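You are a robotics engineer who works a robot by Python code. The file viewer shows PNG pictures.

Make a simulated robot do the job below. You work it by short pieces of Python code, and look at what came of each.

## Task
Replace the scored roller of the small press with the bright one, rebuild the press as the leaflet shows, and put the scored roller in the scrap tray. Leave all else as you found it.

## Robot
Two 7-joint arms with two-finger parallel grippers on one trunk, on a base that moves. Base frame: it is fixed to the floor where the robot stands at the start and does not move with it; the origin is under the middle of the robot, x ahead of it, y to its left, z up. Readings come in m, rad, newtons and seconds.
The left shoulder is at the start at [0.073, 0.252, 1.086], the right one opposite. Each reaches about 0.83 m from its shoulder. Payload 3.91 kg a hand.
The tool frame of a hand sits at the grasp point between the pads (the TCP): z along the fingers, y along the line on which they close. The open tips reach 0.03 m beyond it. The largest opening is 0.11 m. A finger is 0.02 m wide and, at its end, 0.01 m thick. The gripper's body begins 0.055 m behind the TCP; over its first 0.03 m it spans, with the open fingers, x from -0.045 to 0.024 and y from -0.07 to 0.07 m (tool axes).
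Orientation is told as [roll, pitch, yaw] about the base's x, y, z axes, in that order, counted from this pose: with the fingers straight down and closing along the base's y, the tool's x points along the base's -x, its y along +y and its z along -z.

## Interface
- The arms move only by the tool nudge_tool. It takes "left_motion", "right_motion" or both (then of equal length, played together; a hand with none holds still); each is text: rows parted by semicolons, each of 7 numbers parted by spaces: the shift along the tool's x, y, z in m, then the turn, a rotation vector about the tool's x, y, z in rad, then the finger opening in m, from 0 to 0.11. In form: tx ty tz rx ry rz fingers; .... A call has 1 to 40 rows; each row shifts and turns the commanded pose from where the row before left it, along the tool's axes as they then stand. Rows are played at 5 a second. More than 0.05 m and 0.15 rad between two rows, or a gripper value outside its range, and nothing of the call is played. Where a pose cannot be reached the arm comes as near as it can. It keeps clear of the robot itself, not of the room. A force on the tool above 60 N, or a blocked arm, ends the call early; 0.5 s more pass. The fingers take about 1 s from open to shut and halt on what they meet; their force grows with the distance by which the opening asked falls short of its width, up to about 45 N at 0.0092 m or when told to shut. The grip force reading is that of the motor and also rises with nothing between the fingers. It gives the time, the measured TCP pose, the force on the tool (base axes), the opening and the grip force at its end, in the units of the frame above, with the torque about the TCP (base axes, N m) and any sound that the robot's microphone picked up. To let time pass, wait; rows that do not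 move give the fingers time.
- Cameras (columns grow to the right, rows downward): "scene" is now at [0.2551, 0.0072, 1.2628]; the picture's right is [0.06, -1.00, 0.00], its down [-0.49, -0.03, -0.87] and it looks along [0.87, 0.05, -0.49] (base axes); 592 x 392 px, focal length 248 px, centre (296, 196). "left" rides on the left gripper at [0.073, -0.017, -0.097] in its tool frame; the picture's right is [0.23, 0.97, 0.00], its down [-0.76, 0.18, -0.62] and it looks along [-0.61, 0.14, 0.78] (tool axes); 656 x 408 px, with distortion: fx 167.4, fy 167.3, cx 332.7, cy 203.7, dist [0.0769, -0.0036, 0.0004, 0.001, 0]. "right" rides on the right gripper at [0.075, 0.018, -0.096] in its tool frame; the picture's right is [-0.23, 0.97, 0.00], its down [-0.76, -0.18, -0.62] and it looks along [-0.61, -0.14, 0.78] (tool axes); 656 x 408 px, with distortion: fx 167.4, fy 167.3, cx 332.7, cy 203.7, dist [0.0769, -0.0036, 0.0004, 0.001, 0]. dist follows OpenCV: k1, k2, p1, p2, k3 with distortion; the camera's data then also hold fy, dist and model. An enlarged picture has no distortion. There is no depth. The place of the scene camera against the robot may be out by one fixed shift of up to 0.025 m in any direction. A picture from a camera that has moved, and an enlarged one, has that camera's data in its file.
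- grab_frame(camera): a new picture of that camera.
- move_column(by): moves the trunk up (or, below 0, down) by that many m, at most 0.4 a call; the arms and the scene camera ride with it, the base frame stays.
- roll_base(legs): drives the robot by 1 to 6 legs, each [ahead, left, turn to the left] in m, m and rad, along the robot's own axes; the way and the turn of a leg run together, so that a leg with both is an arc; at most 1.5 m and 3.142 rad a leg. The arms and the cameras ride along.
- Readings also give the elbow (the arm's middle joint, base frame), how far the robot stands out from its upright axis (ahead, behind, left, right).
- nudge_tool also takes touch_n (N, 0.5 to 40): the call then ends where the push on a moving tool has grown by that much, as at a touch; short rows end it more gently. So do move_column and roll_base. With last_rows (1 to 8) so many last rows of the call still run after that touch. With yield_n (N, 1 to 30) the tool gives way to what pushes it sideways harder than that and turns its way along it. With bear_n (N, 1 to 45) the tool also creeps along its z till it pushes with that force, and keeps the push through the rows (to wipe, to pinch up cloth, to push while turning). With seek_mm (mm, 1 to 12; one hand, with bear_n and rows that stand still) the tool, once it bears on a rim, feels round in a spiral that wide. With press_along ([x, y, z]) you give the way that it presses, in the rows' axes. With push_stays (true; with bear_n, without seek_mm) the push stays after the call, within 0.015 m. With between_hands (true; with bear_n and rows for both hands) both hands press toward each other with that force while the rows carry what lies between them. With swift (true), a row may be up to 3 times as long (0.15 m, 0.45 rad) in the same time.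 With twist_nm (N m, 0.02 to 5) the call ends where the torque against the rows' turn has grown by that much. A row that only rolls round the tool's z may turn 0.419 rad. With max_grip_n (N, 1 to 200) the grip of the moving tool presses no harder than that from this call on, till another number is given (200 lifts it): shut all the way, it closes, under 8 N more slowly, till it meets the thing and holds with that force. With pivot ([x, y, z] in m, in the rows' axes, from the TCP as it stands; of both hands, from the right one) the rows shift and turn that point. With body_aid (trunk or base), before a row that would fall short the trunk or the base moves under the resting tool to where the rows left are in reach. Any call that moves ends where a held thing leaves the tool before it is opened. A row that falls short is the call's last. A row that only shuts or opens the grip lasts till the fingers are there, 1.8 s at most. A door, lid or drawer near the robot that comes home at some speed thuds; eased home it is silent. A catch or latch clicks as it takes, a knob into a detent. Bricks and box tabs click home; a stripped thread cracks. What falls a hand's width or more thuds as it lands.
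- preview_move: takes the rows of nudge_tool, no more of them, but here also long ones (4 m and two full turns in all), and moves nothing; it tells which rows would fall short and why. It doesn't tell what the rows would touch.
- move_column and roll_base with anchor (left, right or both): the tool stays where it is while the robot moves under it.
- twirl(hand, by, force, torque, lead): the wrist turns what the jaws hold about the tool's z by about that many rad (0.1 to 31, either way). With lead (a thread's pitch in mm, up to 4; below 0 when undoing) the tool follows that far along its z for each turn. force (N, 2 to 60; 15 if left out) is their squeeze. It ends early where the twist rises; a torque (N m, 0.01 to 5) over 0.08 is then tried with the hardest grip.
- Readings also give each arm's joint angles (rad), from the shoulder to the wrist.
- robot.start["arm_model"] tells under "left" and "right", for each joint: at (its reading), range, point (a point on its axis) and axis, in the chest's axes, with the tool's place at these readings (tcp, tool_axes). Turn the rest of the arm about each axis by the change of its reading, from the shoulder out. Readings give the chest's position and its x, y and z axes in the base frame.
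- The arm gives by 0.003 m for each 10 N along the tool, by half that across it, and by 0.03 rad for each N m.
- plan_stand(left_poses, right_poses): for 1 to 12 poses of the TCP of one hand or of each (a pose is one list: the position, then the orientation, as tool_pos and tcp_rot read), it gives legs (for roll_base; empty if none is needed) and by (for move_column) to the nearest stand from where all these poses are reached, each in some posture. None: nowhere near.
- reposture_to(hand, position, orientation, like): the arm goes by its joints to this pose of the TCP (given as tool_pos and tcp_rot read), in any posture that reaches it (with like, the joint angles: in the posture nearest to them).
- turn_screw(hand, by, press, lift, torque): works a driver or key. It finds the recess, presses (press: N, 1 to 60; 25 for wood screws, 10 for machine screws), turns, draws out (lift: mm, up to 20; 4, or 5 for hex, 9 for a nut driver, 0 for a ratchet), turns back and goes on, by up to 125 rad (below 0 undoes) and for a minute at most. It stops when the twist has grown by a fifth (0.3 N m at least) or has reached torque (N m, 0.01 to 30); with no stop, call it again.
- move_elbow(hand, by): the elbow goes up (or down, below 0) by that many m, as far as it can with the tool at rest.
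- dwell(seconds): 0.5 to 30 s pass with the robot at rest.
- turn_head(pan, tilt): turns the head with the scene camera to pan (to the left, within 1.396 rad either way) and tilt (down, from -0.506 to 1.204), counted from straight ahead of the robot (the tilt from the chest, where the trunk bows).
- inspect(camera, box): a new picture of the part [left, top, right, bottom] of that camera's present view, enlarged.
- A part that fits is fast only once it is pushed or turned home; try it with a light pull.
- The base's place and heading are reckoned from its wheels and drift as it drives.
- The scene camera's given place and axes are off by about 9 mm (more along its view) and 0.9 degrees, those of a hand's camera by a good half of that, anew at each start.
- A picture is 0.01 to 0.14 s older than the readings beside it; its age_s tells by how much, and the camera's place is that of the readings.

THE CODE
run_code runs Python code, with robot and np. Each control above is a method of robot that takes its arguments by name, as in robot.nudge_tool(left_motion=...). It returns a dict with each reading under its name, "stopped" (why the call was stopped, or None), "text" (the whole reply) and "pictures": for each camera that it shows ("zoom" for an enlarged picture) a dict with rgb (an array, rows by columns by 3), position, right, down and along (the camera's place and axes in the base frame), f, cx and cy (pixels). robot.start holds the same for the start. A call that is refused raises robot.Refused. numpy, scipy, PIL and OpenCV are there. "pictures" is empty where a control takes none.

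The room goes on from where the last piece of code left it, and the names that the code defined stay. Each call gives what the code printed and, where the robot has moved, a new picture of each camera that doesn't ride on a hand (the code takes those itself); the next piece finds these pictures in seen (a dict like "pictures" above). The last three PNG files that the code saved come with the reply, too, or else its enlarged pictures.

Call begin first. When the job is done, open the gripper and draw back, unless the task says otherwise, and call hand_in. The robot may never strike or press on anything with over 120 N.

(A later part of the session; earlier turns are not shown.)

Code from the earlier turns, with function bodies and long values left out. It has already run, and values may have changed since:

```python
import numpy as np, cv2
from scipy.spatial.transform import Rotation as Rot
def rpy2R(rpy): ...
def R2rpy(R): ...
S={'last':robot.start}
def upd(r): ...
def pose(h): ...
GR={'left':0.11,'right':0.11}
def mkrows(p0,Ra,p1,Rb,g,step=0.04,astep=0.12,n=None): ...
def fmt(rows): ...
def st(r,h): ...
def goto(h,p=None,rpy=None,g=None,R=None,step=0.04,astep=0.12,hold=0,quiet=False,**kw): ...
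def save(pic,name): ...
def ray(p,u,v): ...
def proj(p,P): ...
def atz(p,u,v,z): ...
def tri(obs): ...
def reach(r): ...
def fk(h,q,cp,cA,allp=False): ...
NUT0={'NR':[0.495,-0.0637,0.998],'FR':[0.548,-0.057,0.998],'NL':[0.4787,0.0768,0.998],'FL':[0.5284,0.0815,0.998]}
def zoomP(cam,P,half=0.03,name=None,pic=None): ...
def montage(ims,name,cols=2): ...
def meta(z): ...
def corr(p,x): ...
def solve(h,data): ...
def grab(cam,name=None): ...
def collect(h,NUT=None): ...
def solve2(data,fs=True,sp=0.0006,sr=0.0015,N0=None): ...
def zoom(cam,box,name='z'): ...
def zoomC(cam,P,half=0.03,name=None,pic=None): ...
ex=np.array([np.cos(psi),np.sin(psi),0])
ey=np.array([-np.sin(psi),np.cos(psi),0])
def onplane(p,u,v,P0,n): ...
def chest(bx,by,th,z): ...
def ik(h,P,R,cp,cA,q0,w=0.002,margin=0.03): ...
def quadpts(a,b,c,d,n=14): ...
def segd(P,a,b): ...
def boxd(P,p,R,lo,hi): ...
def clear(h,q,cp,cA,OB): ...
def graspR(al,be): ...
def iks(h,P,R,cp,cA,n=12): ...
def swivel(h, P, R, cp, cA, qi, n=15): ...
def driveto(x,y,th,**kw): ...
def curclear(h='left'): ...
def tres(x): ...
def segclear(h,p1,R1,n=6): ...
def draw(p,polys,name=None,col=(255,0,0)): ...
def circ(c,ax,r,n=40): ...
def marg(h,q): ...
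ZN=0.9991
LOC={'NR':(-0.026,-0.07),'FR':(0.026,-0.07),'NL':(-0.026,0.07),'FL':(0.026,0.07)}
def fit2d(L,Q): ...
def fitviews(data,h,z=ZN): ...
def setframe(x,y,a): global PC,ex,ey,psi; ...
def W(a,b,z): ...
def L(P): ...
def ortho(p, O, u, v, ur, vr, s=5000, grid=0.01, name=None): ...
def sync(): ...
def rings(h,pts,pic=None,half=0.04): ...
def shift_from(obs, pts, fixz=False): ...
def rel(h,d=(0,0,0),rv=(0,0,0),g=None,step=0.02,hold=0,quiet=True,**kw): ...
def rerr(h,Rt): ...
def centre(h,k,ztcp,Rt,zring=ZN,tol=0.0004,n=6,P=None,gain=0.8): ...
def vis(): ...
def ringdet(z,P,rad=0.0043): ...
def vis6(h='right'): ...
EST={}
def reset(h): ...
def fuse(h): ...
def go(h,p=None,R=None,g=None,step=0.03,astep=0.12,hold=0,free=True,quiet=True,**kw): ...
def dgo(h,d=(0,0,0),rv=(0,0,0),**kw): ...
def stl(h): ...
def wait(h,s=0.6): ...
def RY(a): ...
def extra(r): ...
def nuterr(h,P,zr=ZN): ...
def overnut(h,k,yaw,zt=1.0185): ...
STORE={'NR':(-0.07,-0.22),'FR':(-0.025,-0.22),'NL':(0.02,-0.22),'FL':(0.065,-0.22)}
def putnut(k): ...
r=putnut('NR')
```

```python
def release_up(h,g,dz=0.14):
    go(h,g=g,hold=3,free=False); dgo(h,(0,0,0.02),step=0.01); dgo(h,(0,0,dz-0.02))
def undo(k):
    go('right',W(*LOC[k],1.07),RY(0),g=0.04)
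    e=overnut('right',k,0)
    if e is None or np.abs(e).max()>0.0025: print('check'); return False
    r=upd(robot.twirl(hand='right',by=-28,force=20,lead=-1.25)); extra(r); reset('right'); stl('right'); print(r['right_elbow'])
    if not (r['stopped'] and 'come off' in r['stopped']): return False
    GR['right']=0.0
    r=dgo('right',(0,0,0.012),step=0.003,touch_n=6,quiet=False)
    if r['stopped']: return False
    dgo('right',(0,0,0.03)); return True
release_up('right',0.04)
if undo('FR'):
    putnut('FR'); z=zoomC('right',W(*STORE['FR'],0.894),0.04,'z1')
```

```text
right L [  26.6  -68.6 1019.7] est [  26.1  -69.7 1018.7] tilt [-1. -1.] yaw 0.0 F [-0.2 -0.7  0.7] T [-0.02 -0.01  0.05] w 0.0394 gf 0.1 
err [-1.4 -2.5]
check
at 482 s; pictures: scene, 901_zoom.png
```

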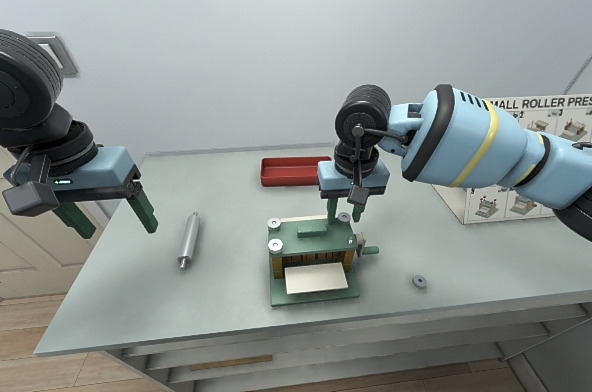

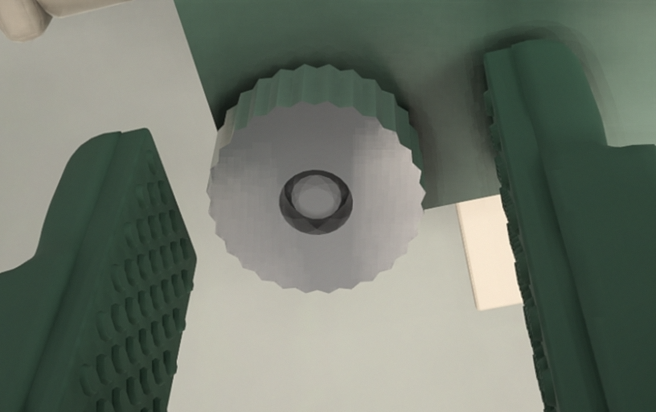

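```python
def avgcentre(h,P,zr=ZN,n=4,bob=0.003):
    es=[]
    for i in range(n):
        e=nuterr(h,P,zr)
        if e is not None: es.append(e)
        dgo(h,(0,0,bob if i%2==0 else -bob),free=False); sync()
    if not es: return None
    m=np.mean(es,0); print('errs',(np.array(es)*1000).round(1).tolist(),'mean',(m*1000).round(1))
    if np.linalg.norm(m)>0.0004: dgo(h,(m[0],m[1],0),free=False)
    return m
def undo(k,approach=True):
    if approach:
        go('right',W(*LOC[k],1.07),RY(0),g=0.04)
        e=overnut('right',k,0)
    m=avgcentre('right',NUT0[k])
    if m is None or np.abs(m).max()>0.004: print('check'); return False
    r=upd(robot.twirl(hand='right',by=-28,force=20,lead=-1.25)); extra(r); reset('right'); stl('right'); print(r['right_elbow'])
    if not (r['stopped'] and 'come off' in r['stopped']): return False
    GR['right']=0.0
    r=dgo('right',(0,0,0.012),step=0.003,touch_n=6,quiet=False)
    if r['stopped']: return False
    dgo('right',(0,0,0.03)); return True
if undo('FR',False):
    putnut('FR'); z=zoomC('right',W(*STORE['FR'],0.894),0.04,'z1')
```

```text
errs [[-1.4, -2.5], [-2.6, -0.0], [-0.9, 0.3], [-0.3, -1.0]] mean [-1.3 -0.8]
['fingers rolled: -16.232', 'strokes: 6']
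right L [  25.5  -70.8 1022.6] est [  25.5  -70.8 1022.6] tilt [-4. -3.] yaw 0.518 F [ 0.5  0.3 -0.1] T [-0.02 -0.03  0.  ] w 0.0388 gf 0.1 
[0.435, -0.3338, 1.1714]
at 553 s; pictures: scene, 908_zoom.png, 912_zoom.png, 916_zoom.png
```

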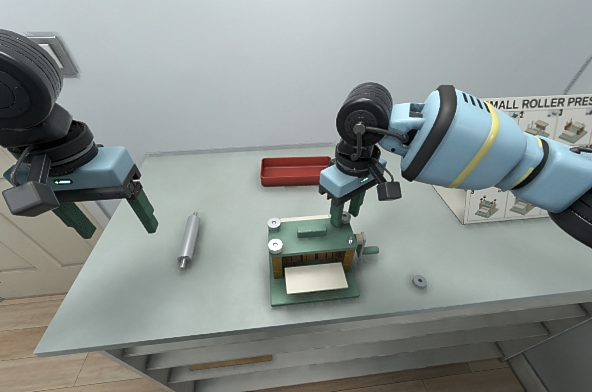

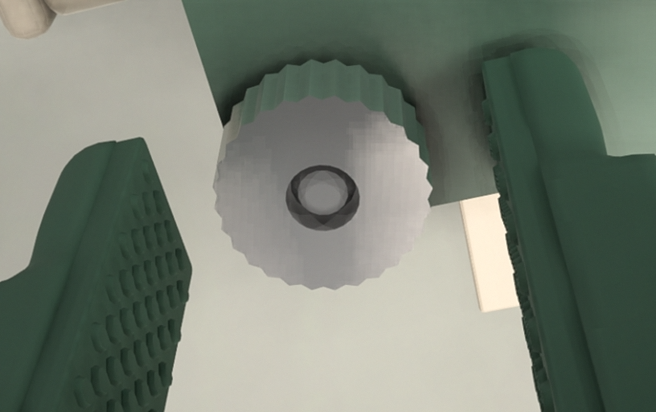

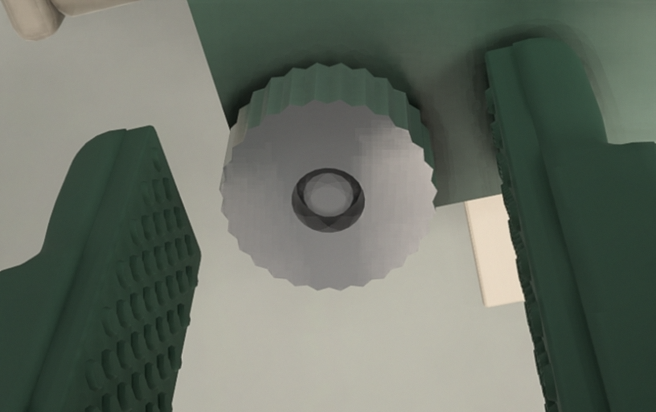

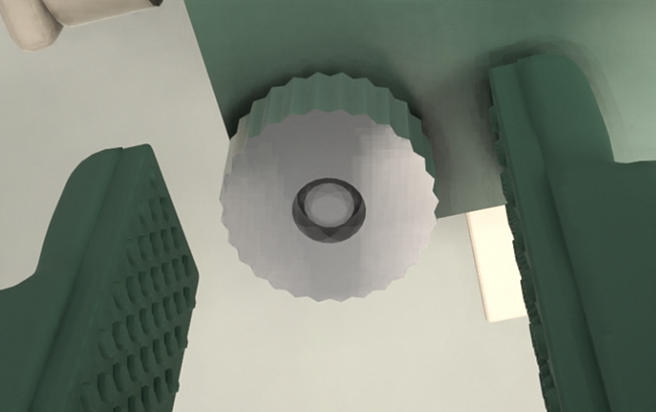

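```python
def spin_off():
    for i in range(3):
        r=upd(robot.twirl(hand='right',by=-14,force=20,lead=-1.25)); extra(r); reset('right'); stl('right')
        if r['stopped']: break
    if not (r['stopped'] and 'come off' in r['stopped']): return False
    GR['right']=0.0
    r=dgo('right',(0,0,0.012),step=0.003,touch_n=6,quiet=False)
    if r['stopped']: return False
    dgo('right',(0,0,0.03)); return True
def undo(k):
    go('right',W(*LOC[k],1.07),RY(0),g=0.04); go('right',R=RY(0.5))
    e=overnut('right',k,0.5)
    m=avgcentre('right',NUT0[k])
    if m is None or np.abs(m).max()>0.004: print('check'); return False
    return spin_off()
if spin_off():
    putnut('FR'); z=zoomC('right',W(*STORE['FR'],0.894),0.04,'z1')
```

```text
['fingers rolled: -3.142', 'strokes: 2', 'stopped: it has come off its thread and is still held']
right L [  26.9  -69.3 1029.8] est [  26.9  -69.3 1029.8] tilt [ 1. -0.] yaw 0.518 F [ 1.4  0.  -0.7] T [ 0.05 -0.04 -0.01] w 0.0248 gf 18.2 STOP it has come off its thread and is still held
right L [  28.4  -70.7 1041.4] est [  27.6  -70.  1041.6] tilt [ 1. -0.] yaw 0.518 F [ 0.1 -0.2 -0.5] T [-0.01  0.   -0.04] w 0.0247 gf 34.6 
right L [ -24.7 -220.6  914.9] est [ -24.7 -220.6  914.9] tilt [ 3. -1.] yaw 0.001 F [-0.4 -0.1  0.7] T [ 0.01 -0.    0.01] w 0.0247 gf 34.8 STOP stopped in row 14 (right hand): the force on the tool changed by as mu
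right L [ -24.9 -218.6  914.5] est [ -24.7 -220.6  914.9] tilt [ 3. -1.] yaw 0.001 F [ 0.2 -0.2 -0.6] T [ 0.01 -0.03 -0.01] w 0.0247 gf 34.9
at 579 s; pictures: scene, z1.png
```

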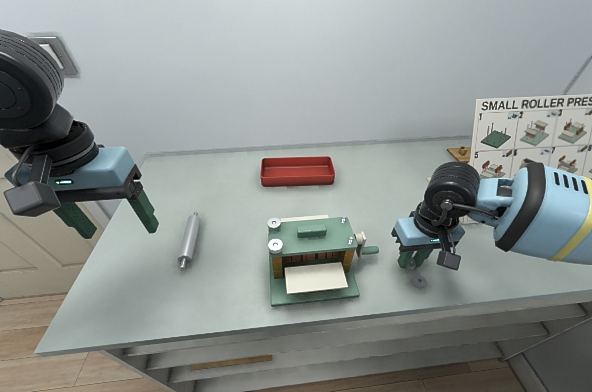

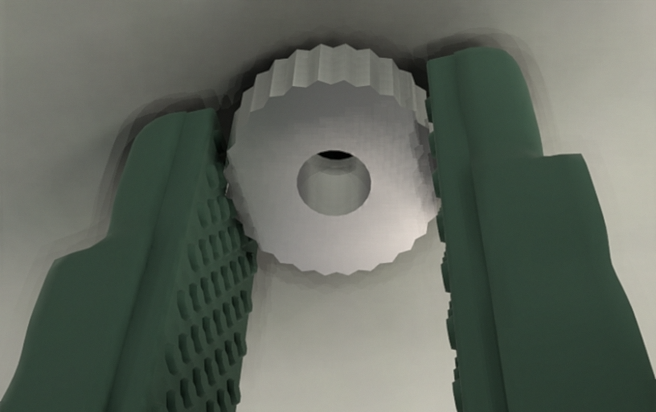

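```python
release_up('right',0.04)
go('left',W(-0.03,0.34,1.10))
if undo('NL'):
    putnut('NL'); z=zoomC('right',W(*STORE['NL'],0.894),0.04,'z1')
```

```text
right L [ -25.9   71.4 1018.8] est [ -26.    70.3 1018.6] tilt [-1. -2.] yaw 0.497 F [-0.4 -0.1  0.7] T [-0.04  0.06  0.02] w 0.0398 gf 0.0 
err [-0.6 -1.9]
errs [[-0.6, -1.9], [-0.2, -0.4], [1.4, -1.8], [0.2, 0.2]] mean [ 0.2 -1. ]
['fingers rolled: -13.998', 'strokes: 6']
right L [ -26.9   69.5 1021.4] est [ -26.9   69.5 1021.4] tilt [-1. -4.] yaw -1.216 F [ 0.   0.2 -0.8] T [0.01 0.02 0.04] w 0.0388 gf 0.2 
['fingers rolled: -8.378', 'strokes: 4', 'stopped: it has come off its thread and is still held']
right L [ -26.9   68.4 1027.7] est [ -26.9   68.4 1027.7] tilt [6. 6.] yaw 0.887 F [ 0.2 -0.   0.2] T [ 0.01 -0.02 -0.05] w 0.0247 gf 18.1 STOP it has come off its thread and is still held
right L [ -25.    70.3 1040.4] est [ -25.9   69.3 1040. ] tilt [6. 6.] yaw 0.887 F [ 0.1  0.3 -0.7] T [ 0.01  0.01 -0.05] w 0.0246 gf 34.4 
right L [  20.6 -219.6  915. ] est [  20.6 -219.6  915. ] tilt [-2. -4.] yaw -0.001 F [-0.8  0.5  0. ] T [ 0.02 -0.   -0.01] w 0.0246 gf 34.6 STOP stopped in row 16 (right hand): the force on the tool changed by as mu
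right L [  20.6 -219.6  915. ] est [  20.6 -219.6  915. ] tilt [-2. -4.] yaw -0.001 F [-0.7  0.2 -0.5] T [ 0.01  0.02 -0.03] w 0.0246 gf 34.4
at 706 s; pictures: scene, z1.png
```

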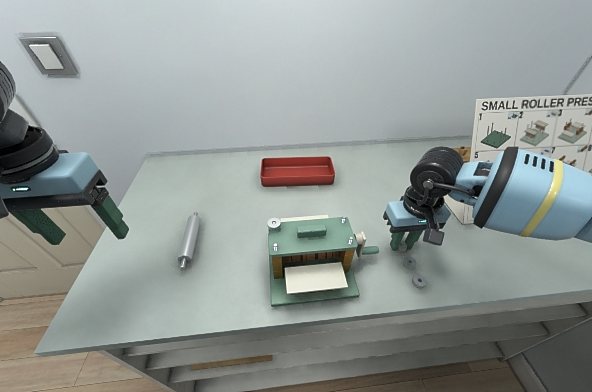

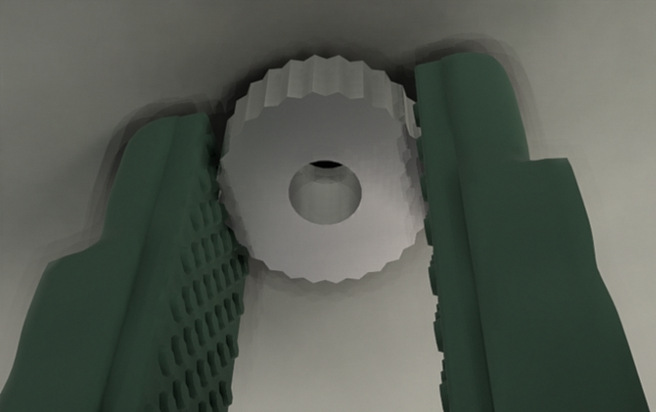

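```python
release_up('right',0.04)
if undo('FL'):
    putnut('FL'); z=zoomC('right',W(*STORE['FL'],0.894),0.04,'z1')
```

```text
right L [  26.    69.8 1018.8] est [  26.    70.  1018.6] tilt [7. 2.] yaw 0.499 F [-0.7  0.4  0.2] T [ 0.01 -0.01 -0.01] w 0.0405 gf 0.0 
err [0.9 0. ]
errs [[0.9, 0.0], [-0.3, -1.4], [0.7, 1.8], [0.6, -0.7]] mean [ 0.4 -0.1]
['fingers rolled: -13.998', 'strokes: 6']
right L [  25.5   69.9 1022.9] est [  25.5   69.9 1022.9] tilt [7. 5.] yaw -1.215 F [-0.3  0.8  0.5] T [ 0.01 -0.    0.02] w 0.0385 gf 0.2 
['fingers rolled: -5.061', 'strokes: 3', 'stopped: it has come off its thread and is still held']
right L [  26.2   69.8 1029.5] est [  26.2   69.8 1029.5] tilt [7. 6.] yaw 0.712 F [ 0.1  0.5 -1.3] T [-0.02  0.03  0.02] w 0.0245 gf 17.5 STOP it has come off its thread and is still held
right L [  26.2   68.7 1041.2] est [  26.2   69.2 1041.4] tilt [7. 6.] yaw 0.712 F [-0.1  0.1 -0.9] T [0.03 0.02 0.03] w 0.0246 gf 35.0 
right L [  25.4   67.7 1070.1] est [  25.4   67.7 1070.1] tilt [4. 3.] yaw 0.708 F [ 0.2  0.2 -0.2] T [-0.04  0.01 -0.01] w 0.0002 gf 14.6 STOP stopped in row 2 (right hand): the held thing left the tool; the comma
  >> ['right hand out of reach, approached as far as the arm can: row 10 (row 10: joint 7 at its end (1 is at the shoulder); short by 0.024 m and 0.0 rad)']
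  >> ['right hand out of reach, approached as far as the arm can: row 1 (row 1: joint 7 at its end (1 is at the shoulder); short by 0.006 m and 0.0 rad)']
Traceback (most recent call last):
  File "code69", line 3, in <module>
    putnut('FL'); z=zoomC('right',W(*STORE['FL'],0.894),0.04,'z1')
    ~~~~~~^^^^^^
  File "code64", line 8, in putnut
    r=go('right',W(a,b,0.905),step=0.001,touch_n=3); wait('right'); return r
  File "code60", line 12, in go
    r=upd(robot.nudge_tool(**{h+'_motion':fmt(rows)},**kw))
          ~~~~~~~~~~~~~~~~^^^^^^^^^^^^^^^^^^^^^^^^^^^^^^^^
Refused: motion must be text of numbers, spaces and semicolons
at 815 s; pictures: scene, 992_zoom.png, 996_zoom.png, 1000_zoom.png
```

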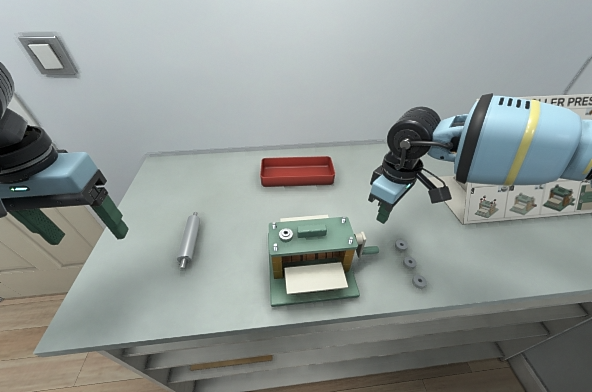

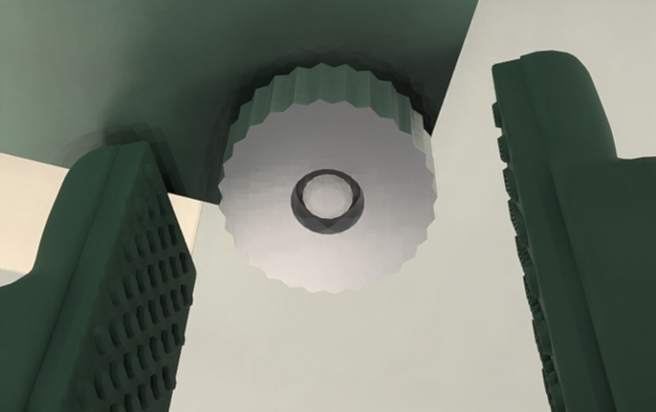

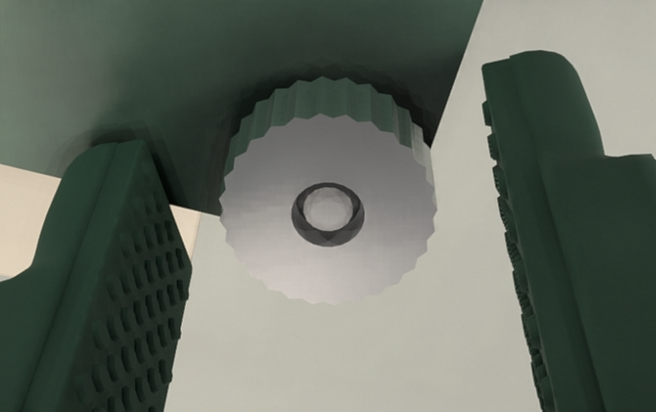

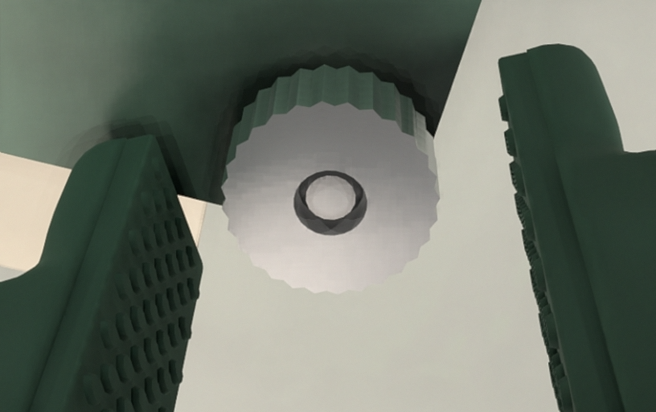

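```python
print(S['last']['right_joint angles'],S['last']['right_elbow'],S['last']['chest position']); stl('right')
_go=go
class Halt(Exception): pass
def go(h,p=None,R=None,**kw):
    r=_go(h,p,R,**kw)
    if 'out of reach' in r['text'] or (r['stopped'] and not ('as much as was asked' in r['stopped'])) and not kw.get('bear_n'): raise Halt(r['stopped'] or 'short')
    return r
zs=zoomC('scene',W(0,0.05,0.99),0.06,'z2')
r=upd(robot.move_elbow(hand='right',by=0.1)); reset('right'); stl('right'); print(r['right_joint angles'],r['right_elbow'],r['chest position'])
```

```text
[1.909, 0.747, -1.803, 1.623, -1.548, 1.361, -3.011] [0.4084, -0.3871, 1.2195] [0.0851, 0.0406, 1.2232]
right L [  57.7 -174.3  971.2] est [  57.7 -174.3  971.2] tilt [5. 6.] yaw 0.697 F [ 0.1  0.4 -0.2] T [0.   0.01 0.02] w 0.0002 gf 14.5 
right L [  57.7 -174.1  970.8] est [  57.7 -174.1  970.8] tilt [5. 6.] yaw 0.697 F [ 0.3  0.4 -0.2] T [ 0.    0.02 -0.01] w 0.0002 gf 14.6 
[1.93, 0.742, -1.84, 1.62, -1.531, 1.339, -3.012] [0.4106, -0.3864, 1.2268] [0.0852, 0.0415, 1.2253]
at 815 s; pictures: scene, z2.png
```

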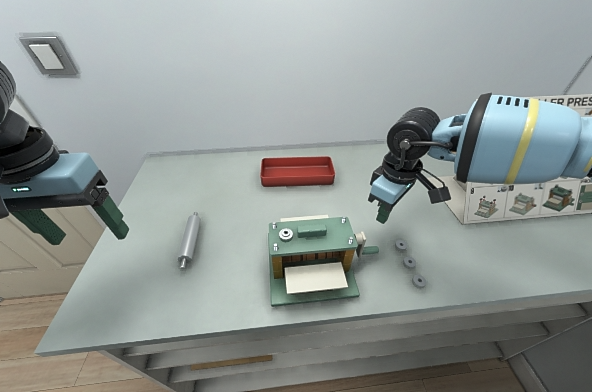

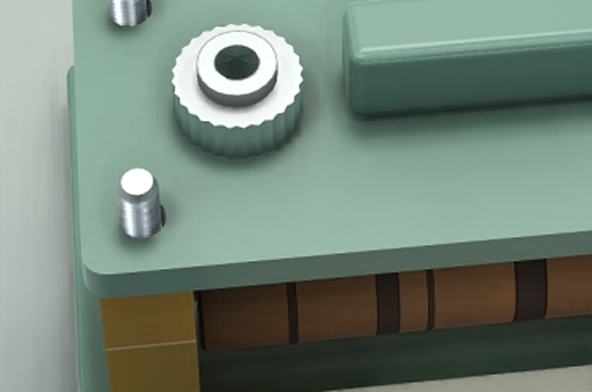

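```python
go('right',W(0.0,-0.17,1.08),RY(0),g=0.036)
go('right',W(0.02,0.04,1.09),RY(0),g=0.11); sync()
p=grab('right'); z=zoomC('right',W(0,0.04,0.99),0.085,'z1')
ortho(z,W(0,0,0.9855),-ey,ex,(-0.09,0.0),(-0.045,0.045),s=8000,name='o1')
ortho(z,W(0,0,0.9995),-ey,ex,(-0.09,0.0),(-0.045,0.045),s=8000,name='o2');
```

```text
at 820 s; pictures: scene, z1.png, o1.png, o2.png
```

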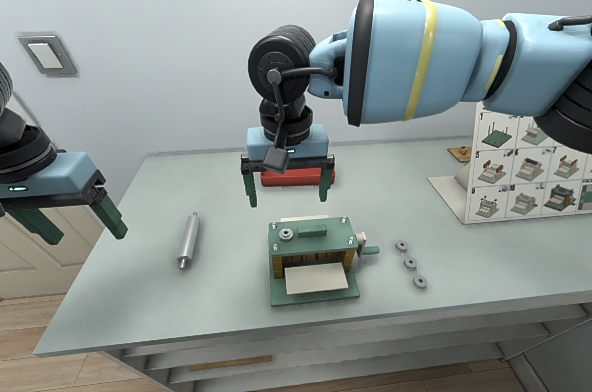

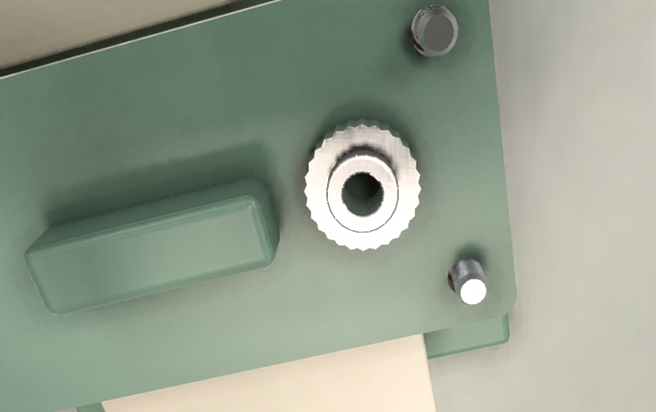

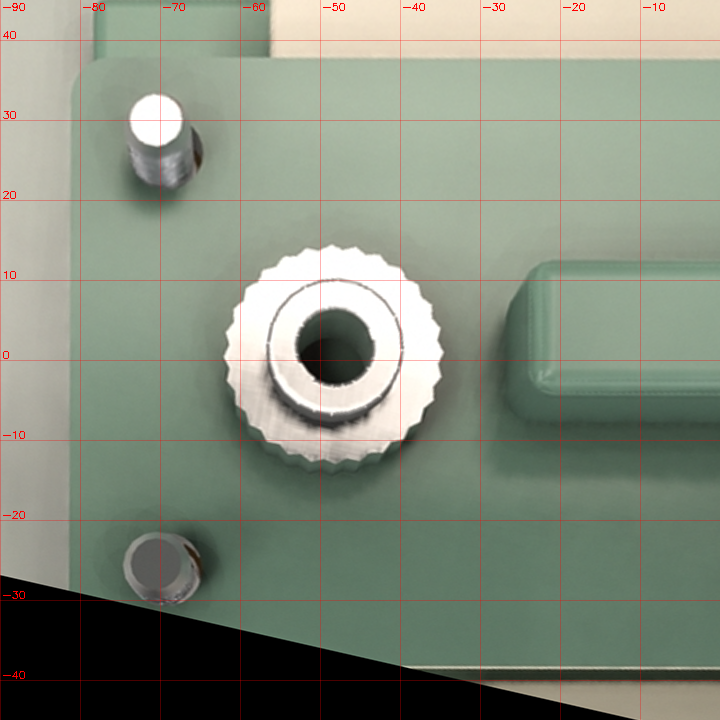

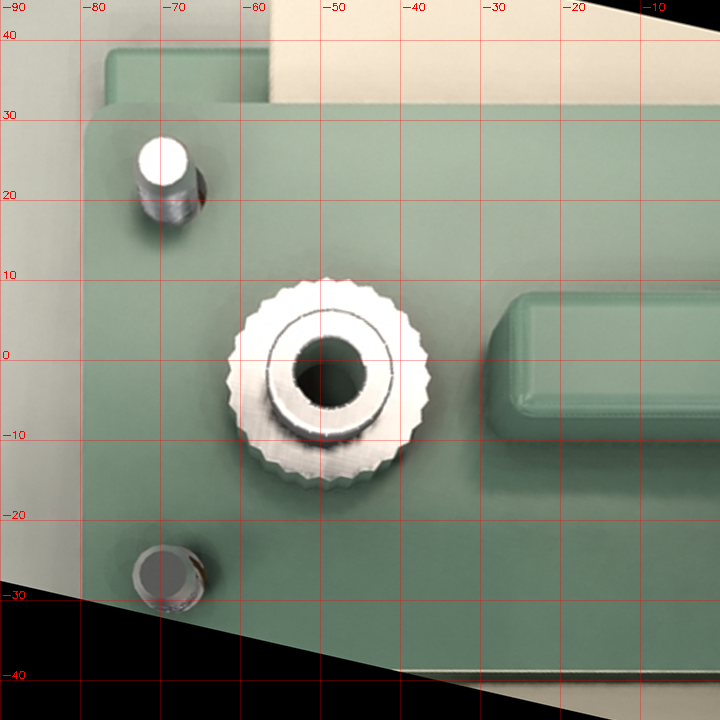

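```python
RH=Rot.from_rotvec(ex*np.pi/2).as_matrix()@RY(-np.pi/2); LH=Rot.from_rotvec(-ex*np.pi/2).as_matrix()@RY(0)
r=S['last']; cp=np.array(r['chest position']); cA=r['chest axes']
def pathik(h,poses,q=None,n=6):
    r=S['last']; cp=np.array(r['chest position']); cA=r['chest axes']
    q=np.array(r[h+'_joint angles']) if q is None else q; p0,Ra=pose(h)
    for p1,R1 in poses:
        rv=Rot.from_matrix(Ra.T@R1).as_rotvec(); w=0;m=9
        for t in np.linspace(0,1,n+1)[1:]:
            q,e=ik(h,p0+(p1-p0)*t,Ra@Rot.from_rotvec(rv*t).as_matrix(),cp,cA,q); w=max(w,e); m=min(m,marg(h,q))
        print(h,q.round(2),'err',round(w,4),'marg',round(m,2),'elb',L(fk(h,q,cp,cA,True)[2][3]).round(2)); p0,Ra=p1,R1
HO=W(0.0,0.07,1.10)
pathik('right',[(W(0,0.05,1.06),RY(-np.pi/2)),(HO-0.025*ey,RH)])
pathik('left',[(HO+0.10*ey,LH),(HO+0.02*ey,LH)])
go('right',W(-0.0005,0.0495,1.07),RY(-np.pi/2),g=0.04)
for zz in (1.05,1.04,1.03,1.022): go('right',W(-0.0005,0.0495,zz))
NP=W(-0.0005,0.0495,0.9995)
m=avgcentre('right',NP,zr=0.9995); stl('right')
zoomC('right',NP,0.05,'z1');
```

```text
right [ 2.19  0.26 -1.86  1.67 -1.28  1.34 -0.28] err 0.0 marg 0.53 elb [-0.11 -0.23  1.31]
right [ 1.21  0.71 -1.06  1.83 -0.66  0.68 -1.32] err 0.0 marg 0.63 elb [-0.21 -0.37  1.06]
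left [ 0.98  0.82 -0.77  1.91  2.38 -0.77  0.34] err 0.0 marg 0.4 elb [-0.22  0.56  1.04]
left [ 1.1   0.66 -0.93  1.89  2.23 -0.62  0.45] err 0.0 marg 0.51 elb [-0.18  0.52  1.04]
right L [  -0.8   49.  1023.4] est [  -0.6   49.6 1022.1] tilt [-4. -3.] yaw -1.57 F [-0.6  0.3  0.1] T [0.01 0.01 0.02] w 0.0396 gf 0.1
at 830 s; pictures: scene, fail.png, z1.png
```

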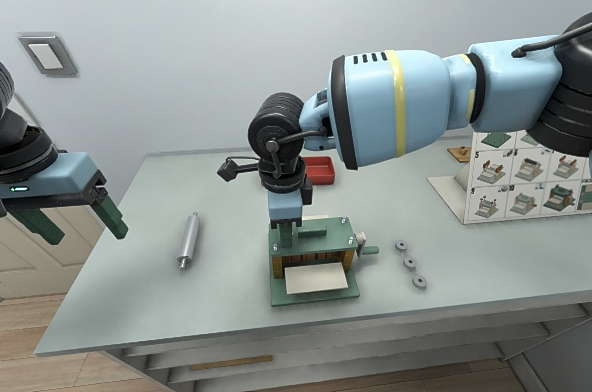

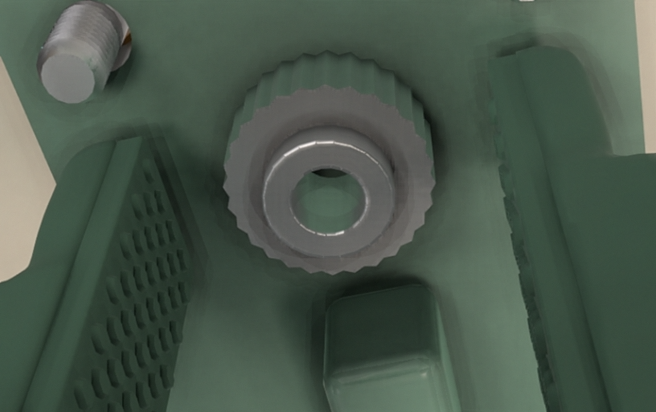

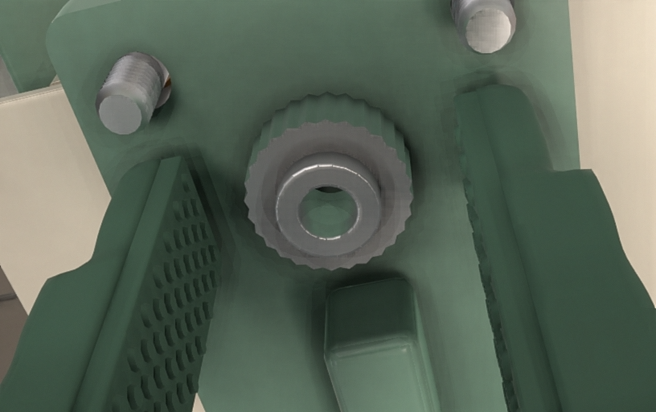

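```python
r=go('right',W(-0.0005,0.0495,1.012),step=0.001,touch_n=3)
dgo('right',(0,0,0.001),free=False)
go('right',g=0.0,max_grip_n=16,hold=3,quiet=False,free=False)
z1=zoomC('right',NP,0.04,None)
dgo('right',(0,0,0.03),step=0.005,quiet=False)
z2=zoomC('right',pose('right')[0]-[0,0,0.017],0.04,None); montage([z1['rgb'],z2['rgb']],'m')
```

```text
right L [  -0.1   48.6 1016.2] est [  -0.1   48.6 1016.2] tilt [-3. -2.] yaw -1.57 F [ 0.   0.1 -0.2] T [ 0.02 -0.05  0.02] w 0.0396 gf 0.1 STOP stopped in row 10 (right hand): the force on the tool changed by as mu
right L [  -0.7   49.8 1016.6] est [  -0.1   48.6 1017.2] tilt [-3. -3.] yaw -1.57 F [-0.1 -0.2 -0.2] T [-0.01  0.04  0.  ] w 0.0251 gf 13.0 
right L [  -0.7   48.9 1047.2] est [  -0.4   48.8 1047.2] tilt [-4. -3.] yaw -1.57 F [ 0.5 -0.2  0.1] T [-0.03 -0.03  0.03] w 0.0251 gf 13.1
at 836 s; pictures: scene, m.png
```

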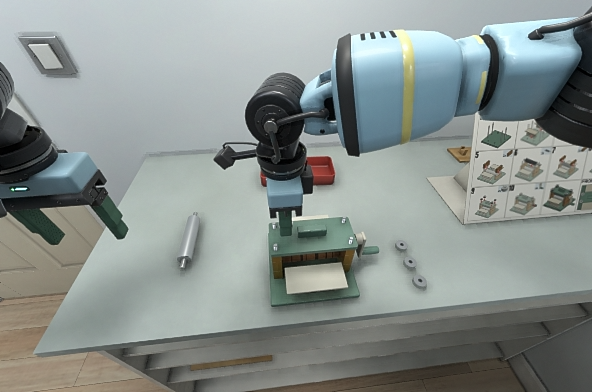

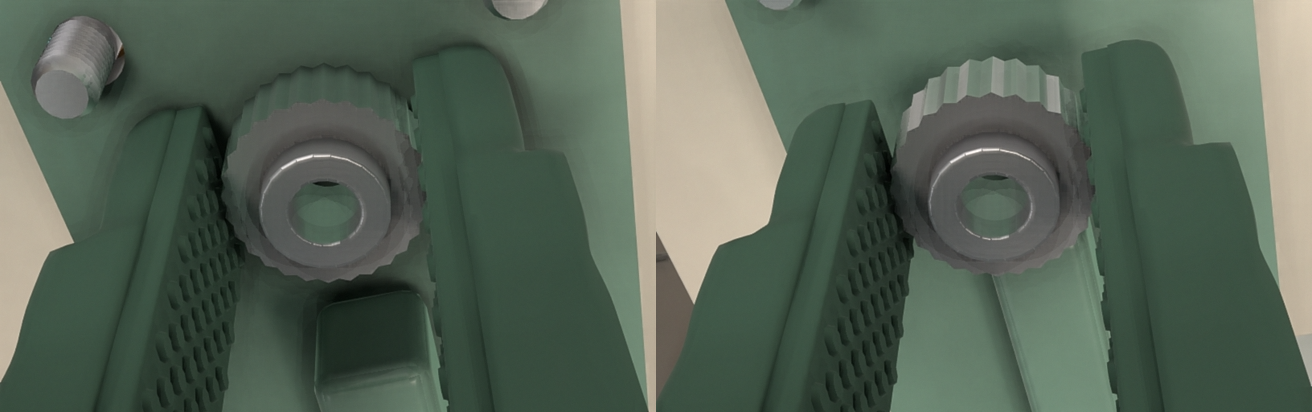

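```python
HO=W(0.0,0.07,1.11)
go('right',W(0,0.05,1.10),step=0.015)
go('right',HO-0.0305*ey,RH,step=0.015,astep=0.08,quiet=False); print(S['last']['right_elbow'])
go('left',HO+0.20*ey,LH,g=0.044,quiet=False)
go('left',HO+0.08*ey,LH,quiet=False); sync()
zoomC('scene',HO,0.12,'z1'); zl=zoomC('left',HO,0.05,'z2')
```

```text
right L [   0.2   39.6 1109.5] est [   0.    39.5 1109.9] tilt [   7. 1000.] yaw -0.059 F [-0.3 -0.3  0.2] T [-0.05  0.02  0.  ] w 0.0251 gf 13.1 
[0.3681, -0.3921, 1.0714]
left L [  -0.7  273.4 1109.9] est [  -0.2  271.1 1110. ] tilt [    4. -1000.] yaw 0.004 F [ 0.4  0.8 -0.4] T [ 0.01 -0.   -0.02] w 0.0442 gf 0.1 
left L [  -1.1  149.4 1109.8] est [  -0.3  149.8 1110. ] tilt [    0. -1000.] yaw 0.0 F [0.2 0.8 0.7] T [ 0.01 -0.01 -0.02] w 0.0442 gf 0.1
at 847 s; pictures: scene, z1.png, z2.png
```

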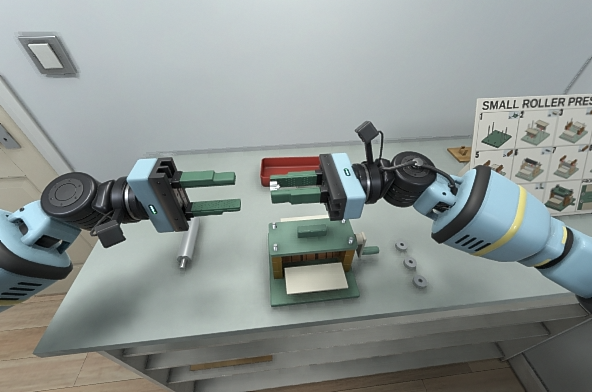

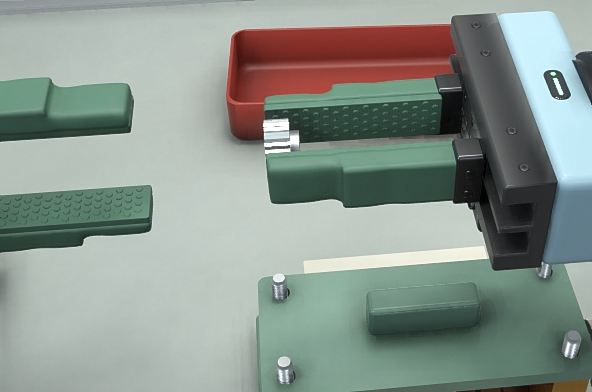

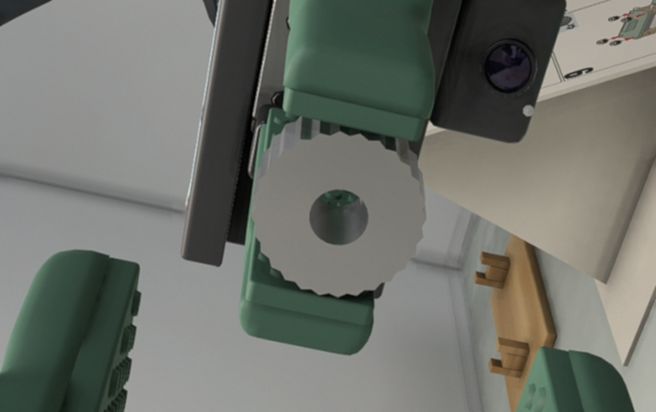

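```python
def hoerr():
    z=zoomC('left',HO,0.04); e=ringdet(z,HO)
    if e is None: save(z,'fail'); return None
    X=onplane(z,*e[0],HO,ey); p,R=pose('left'); ax=p+R[:,2]*((HO-p)@ey)/(R[:,2]@ey); return L(X)-L(ax)
es=[]
for b in (0.05,0.044,0.04,0.036):
    go('left',HO+b*ey,step=0.01); sync(); e=hoerr(); print(e if e is None else (e*1000).round(1))
    if e is not None: es.append(e)
m=np.mean(es,0); dgo('left',(m[0],0,m[2]),free=False); stl('left'); stl('right')
zoomC('scene',HO,0.07,'z1'); zl=zoomC('left',HO,0.05,'z2')
```

```text
[ 1.1 -0.  -1.2]
[ 1.8  0.  -1.3]
[ 0.7 -0.  -1.3]
[-0.8  0.  -1.1]
left L [   0.4  105.1 1109.9] est [   0.8  105.8 1108.8] tilt [    2. -1000.] yaw 0.002 F [-0.5 -0.6 -0.3] T [-0.04  0.01 -0.02] w 0.0442 gf 0.1 
right L [   0.1   38.8 1109.5] est [   0.    39.5 1109.9] tilt [   9. 1000.] yaw -0.34 F [ 0.2 -0.5  0. ] T [-0.03  0.03 -0.04] w 0.0251 gf 14.0
at 852 s; pictures: scene, z1.png, z2.png
```

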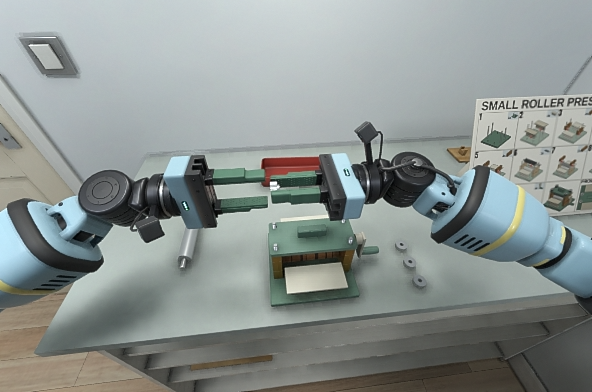

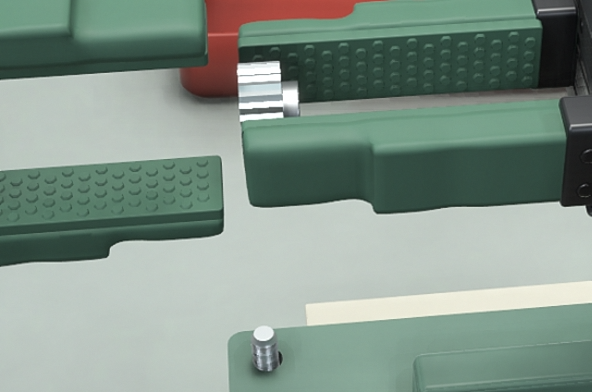

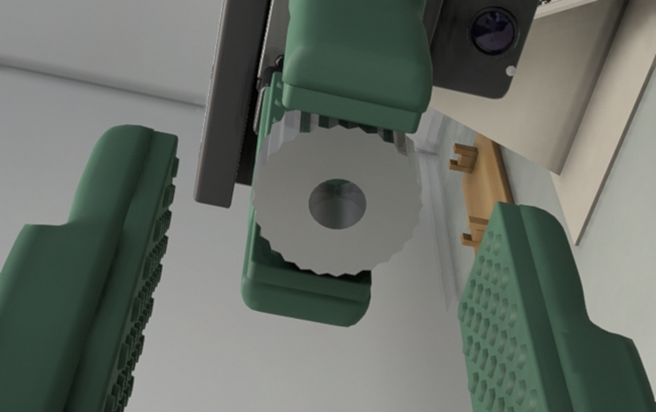

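```python
r=dgo('left',(0,-0.018,0),step=0.003,touch_n=4,quiet=False); sync()
print(hoerr())
r=go('left',g=0.0,max_grip_n=16,hold=3,quiet=False,free=False); wait('left'); stl('right')
zoomC('scene',HO,0.07,'z1'); zl=zoomC('left',HO,0.04,'z2'); zl=zoomC('right',HO,0.04,'z3')
```

```text
left L [  -0.    87.3 1109.8] est [   0.6   87.7 1109. ] tilt [    2. -1000.] yaw 0.002 F [-0.  -0.2  0.5] T [ 0.01 -0.    0.01] w 0.0442 gf 0.0 
[-0.0001 -0.     -0.0015]
left L [   0.1   87.6 1109.3] est [   0.6   87.7 1109. ] tilt [    2. -1000.] yaw 0.002 F [0.2 0.5 0.6] T [ 0.05 -0.01  0.  ] w 0.0251 gf 13.5 
left L [   0.1   87.6 1109.5] est [   0.6   87.7 1109. ] tilt [    2. -1000.] yaw 0.002 F [ 0.2 -0.1 -0.3] T [ 0.09 -0.02  0.  ] w 0.0251 gf 13.5 
right L [   0.4   39.  1110.3] est [   0.    39.5 1109.9] tilt [   8. 1000.] yaw 0.553 F [-0.4 -0.2  2.2] T [ 0.08 -0.    0.02] w 0.0251 gf 13.4
at 858 s; pictures: scene, z1.png, z2.png, z3.png
```

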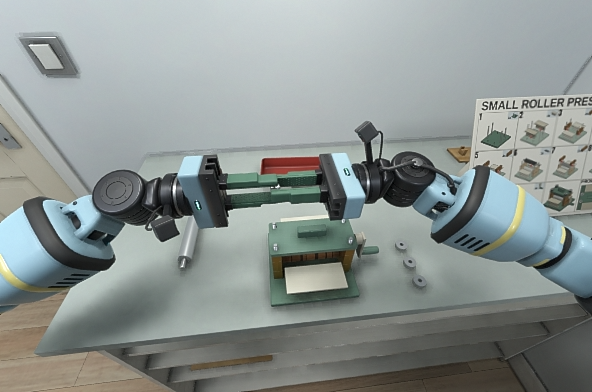

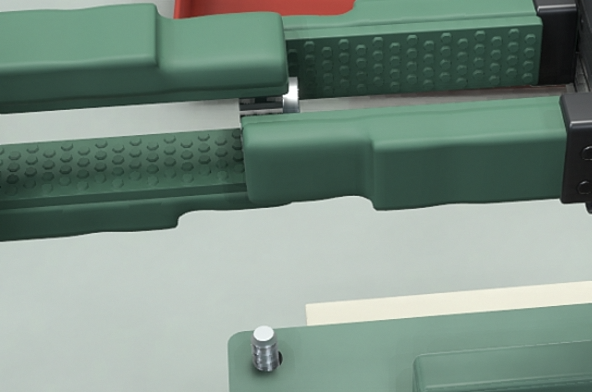

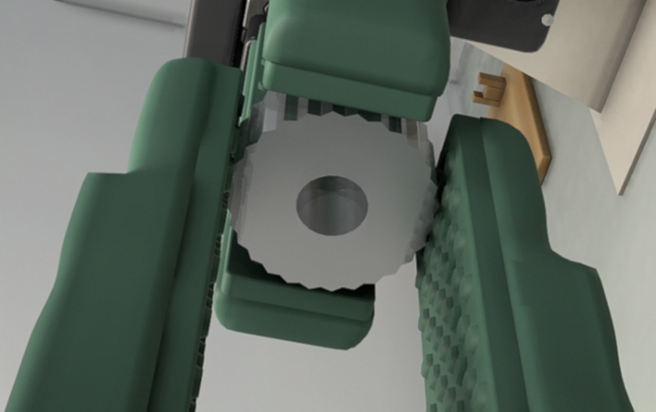

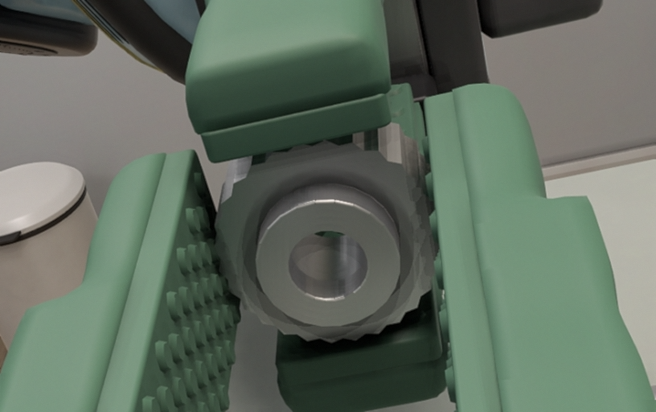

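```python
go('right',g=0.042,hold=3,free=False); stl('left')
dgo('right',(0,-0.025,0),step=0.008); dgo('right',(0,-0.12,0.03))
go('right',W(-0.02,-0.16,1.10),RY(-np.pi/2))
STORE['FL']=(-0.075,0.16)
go('left',W(-0.075,0.16,1.07),RY(0),step=0.015,astep=0.08,quiet=False)
go('left',W(-0.075,0.16,0.95),step=0.02); go('left',W(-0.075,0.16,0.925),step=0.01)
r=go('left',W(-0.075,0.16,0.905),step=0.001,touch_n=3); wait('left')
zl=zoomC('left',W(-0.075,0.16,0.894),0.04,'z2')
```

```text
left L [   0.1   87.6 1110.1] est [   0.6   87.7 1109. ] tilt [    2. -1000.] yaw 0.002 F [0.2 0.5 0.2] T [-0.01  0.02  0.01] w 0.0251 gf 13.0 
left L [ -76.   158.5 1069.9] est [ -75.2  159.7 1070. ] tilt [-2. -3.] yaw 0.001 F [-0.1 -0.3 -0.6] T [0.02 0.03 0.01] w 0.0251 gf 13.4 
left L [-75.8 160.3 912.8] est [-75.8 160.3 912.8] tilt [-2. -3.] yaw 0.001 F [0.4 0.9 0.3] T [ 0.02 -0.02  0.01] w 0.0251 gf 13.0 STOP stopped in row 15 (left hand): the force on the tool changed by as muc
left L [-77.2 159.8 911.7] est [-75.8 160.3 912.8] tilt [-2. -3.] yaw 0.001 F [ 0.7  0.5 -0.8] T [-0.02 -0.04 -0.01] w 0.0251 gf 13.6
at 877 s; pictures: scene, z2.png
```

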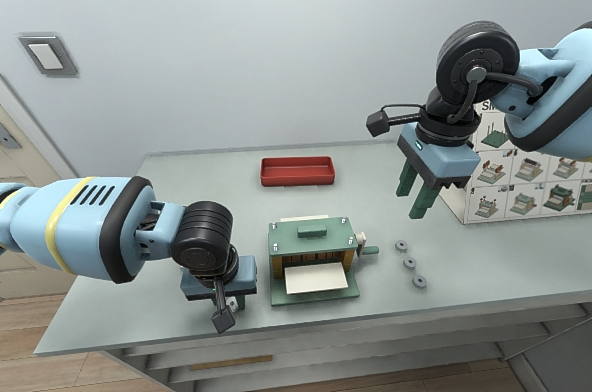

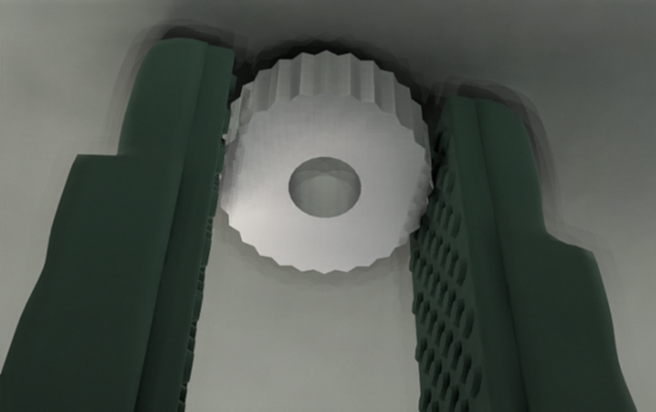

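```python
release_up('left',0.04,0.18); go('left',W(-0.03,0.32,1.10))
RP=RY(-np.pi/2)
go('right',W(0,0,1.07),RP,g=0.035)
for zz in (1.055,1.045,1.035,1.027,1.0185): go('right',W(0,0,zz))
stl('right')
go('right',g=0.0,max_grip_n=30,hold=3,quiet=False,free=False); wait('right')
grab('right','h1'); z=zoomC('right',W(0,0.07,0.99),0.075,'z1')
```

```text
right L [   0.4   -1.2 1017.8] est [   0.1   -0.2 1018.4] tilt [-2.  1.] yaw -1.578 F [ 0.1  0.6 -0.2] T [-0.01 -0.04  0.  ] w 0.0345 gf 0.1 
right L [  -0.5   -0.1 1019. ] est [   0.1   -0.2 1018.4] tilt [-2.  1.] yaw -1.578 F [ 0.2  0.1 -0.3] T [-0.02  0.    0.  ] w 0.0157 gf 27.5 
right L [  -0.5   -0.1 1019. ] est [   0.1   -0.2 1018.4] tilt [-2.  1.] yaw -1.578 F [ 0.4 -0.2 -0.7] T [-0.03  0.02  0.04] w 0.0157 gf 27.5
at 891 s; pictures: scene, h1.png, z1.png
```

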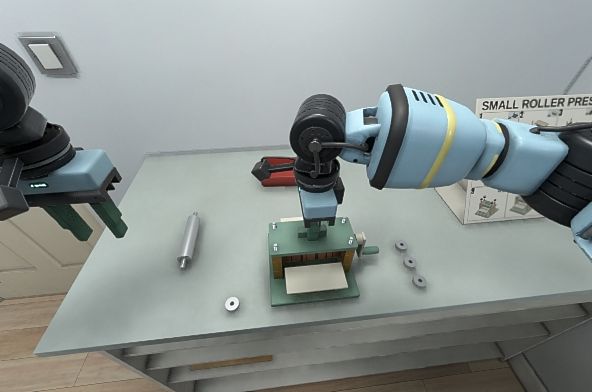

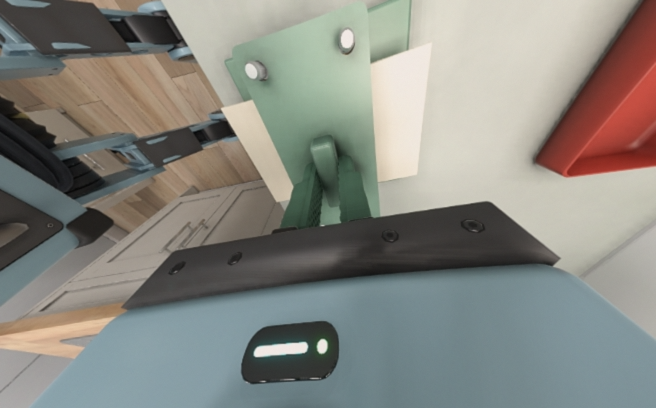

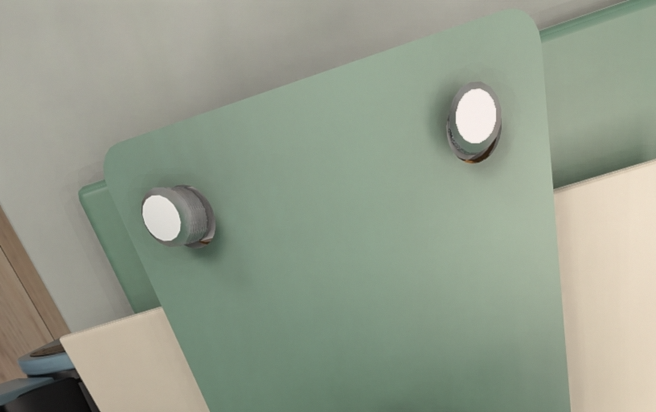

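```python
REC={}
REC['plate']=(EST['right'][0].copy(),EST['right'][1].copy())
for i in range(4):
    r=dgo('right',(0,0,0.005),step=0.0015,touch_n=10,quiet=False,free=False)
    if r['stopped']: break
wait('right')
z=zoomC('right',W(0,0.07,1.005),0.075,'z1'); zoomC('scene',W(0,0,0.99),0.13,'z2');
```

```text
right L [   0.7   -0.6 1023.3] est [   0.1   -0.2 1023.4] tilt [-2.  1.] yaw -1.578 F [-0.5 -0.1 -3. ] T [0.06 0.01 0.02] w 0.0157 gf 26.7 
right L [  -0.4    0.2 1026.8] est [   0.1   -0.2 1028.4] tilt [-2.  1.] yaw -1.578 F [-0.3 -0.1 -4. ] T [ 0.    0.01 -0.03] w 0.0157 gf 26.9 
right L [   0.7   -2.2 1033. ] est [   0.1   -0.2 1033.4] tilt [-2.  1.] yaw -1.578 F [-0.2  0.4 -2.7] T [ 0.    0.01 -0.01] w 0.0157 gf 26.9 
right L [   0.9   -0.2 1037.6] est [   0.1   -0.2 1038.4] tilt [-2.  1.] yaw -1.578 F [-0.5  0.5 -3. ] T [ 0.    0.02 -0.03] w 0.0157 gf 27.4 
right L [   0.9   -0.2 1037.4] est [   0.1   -0.2 1038.4] tilt [-2.  1.] yaw -1.578 F [-0.4 -0.8 -2.5] T [-0.02 -0.02 -0.03] w 0.0157 gf 27.1
at 896 s; pictures: scene, z1.png, z2.png
```

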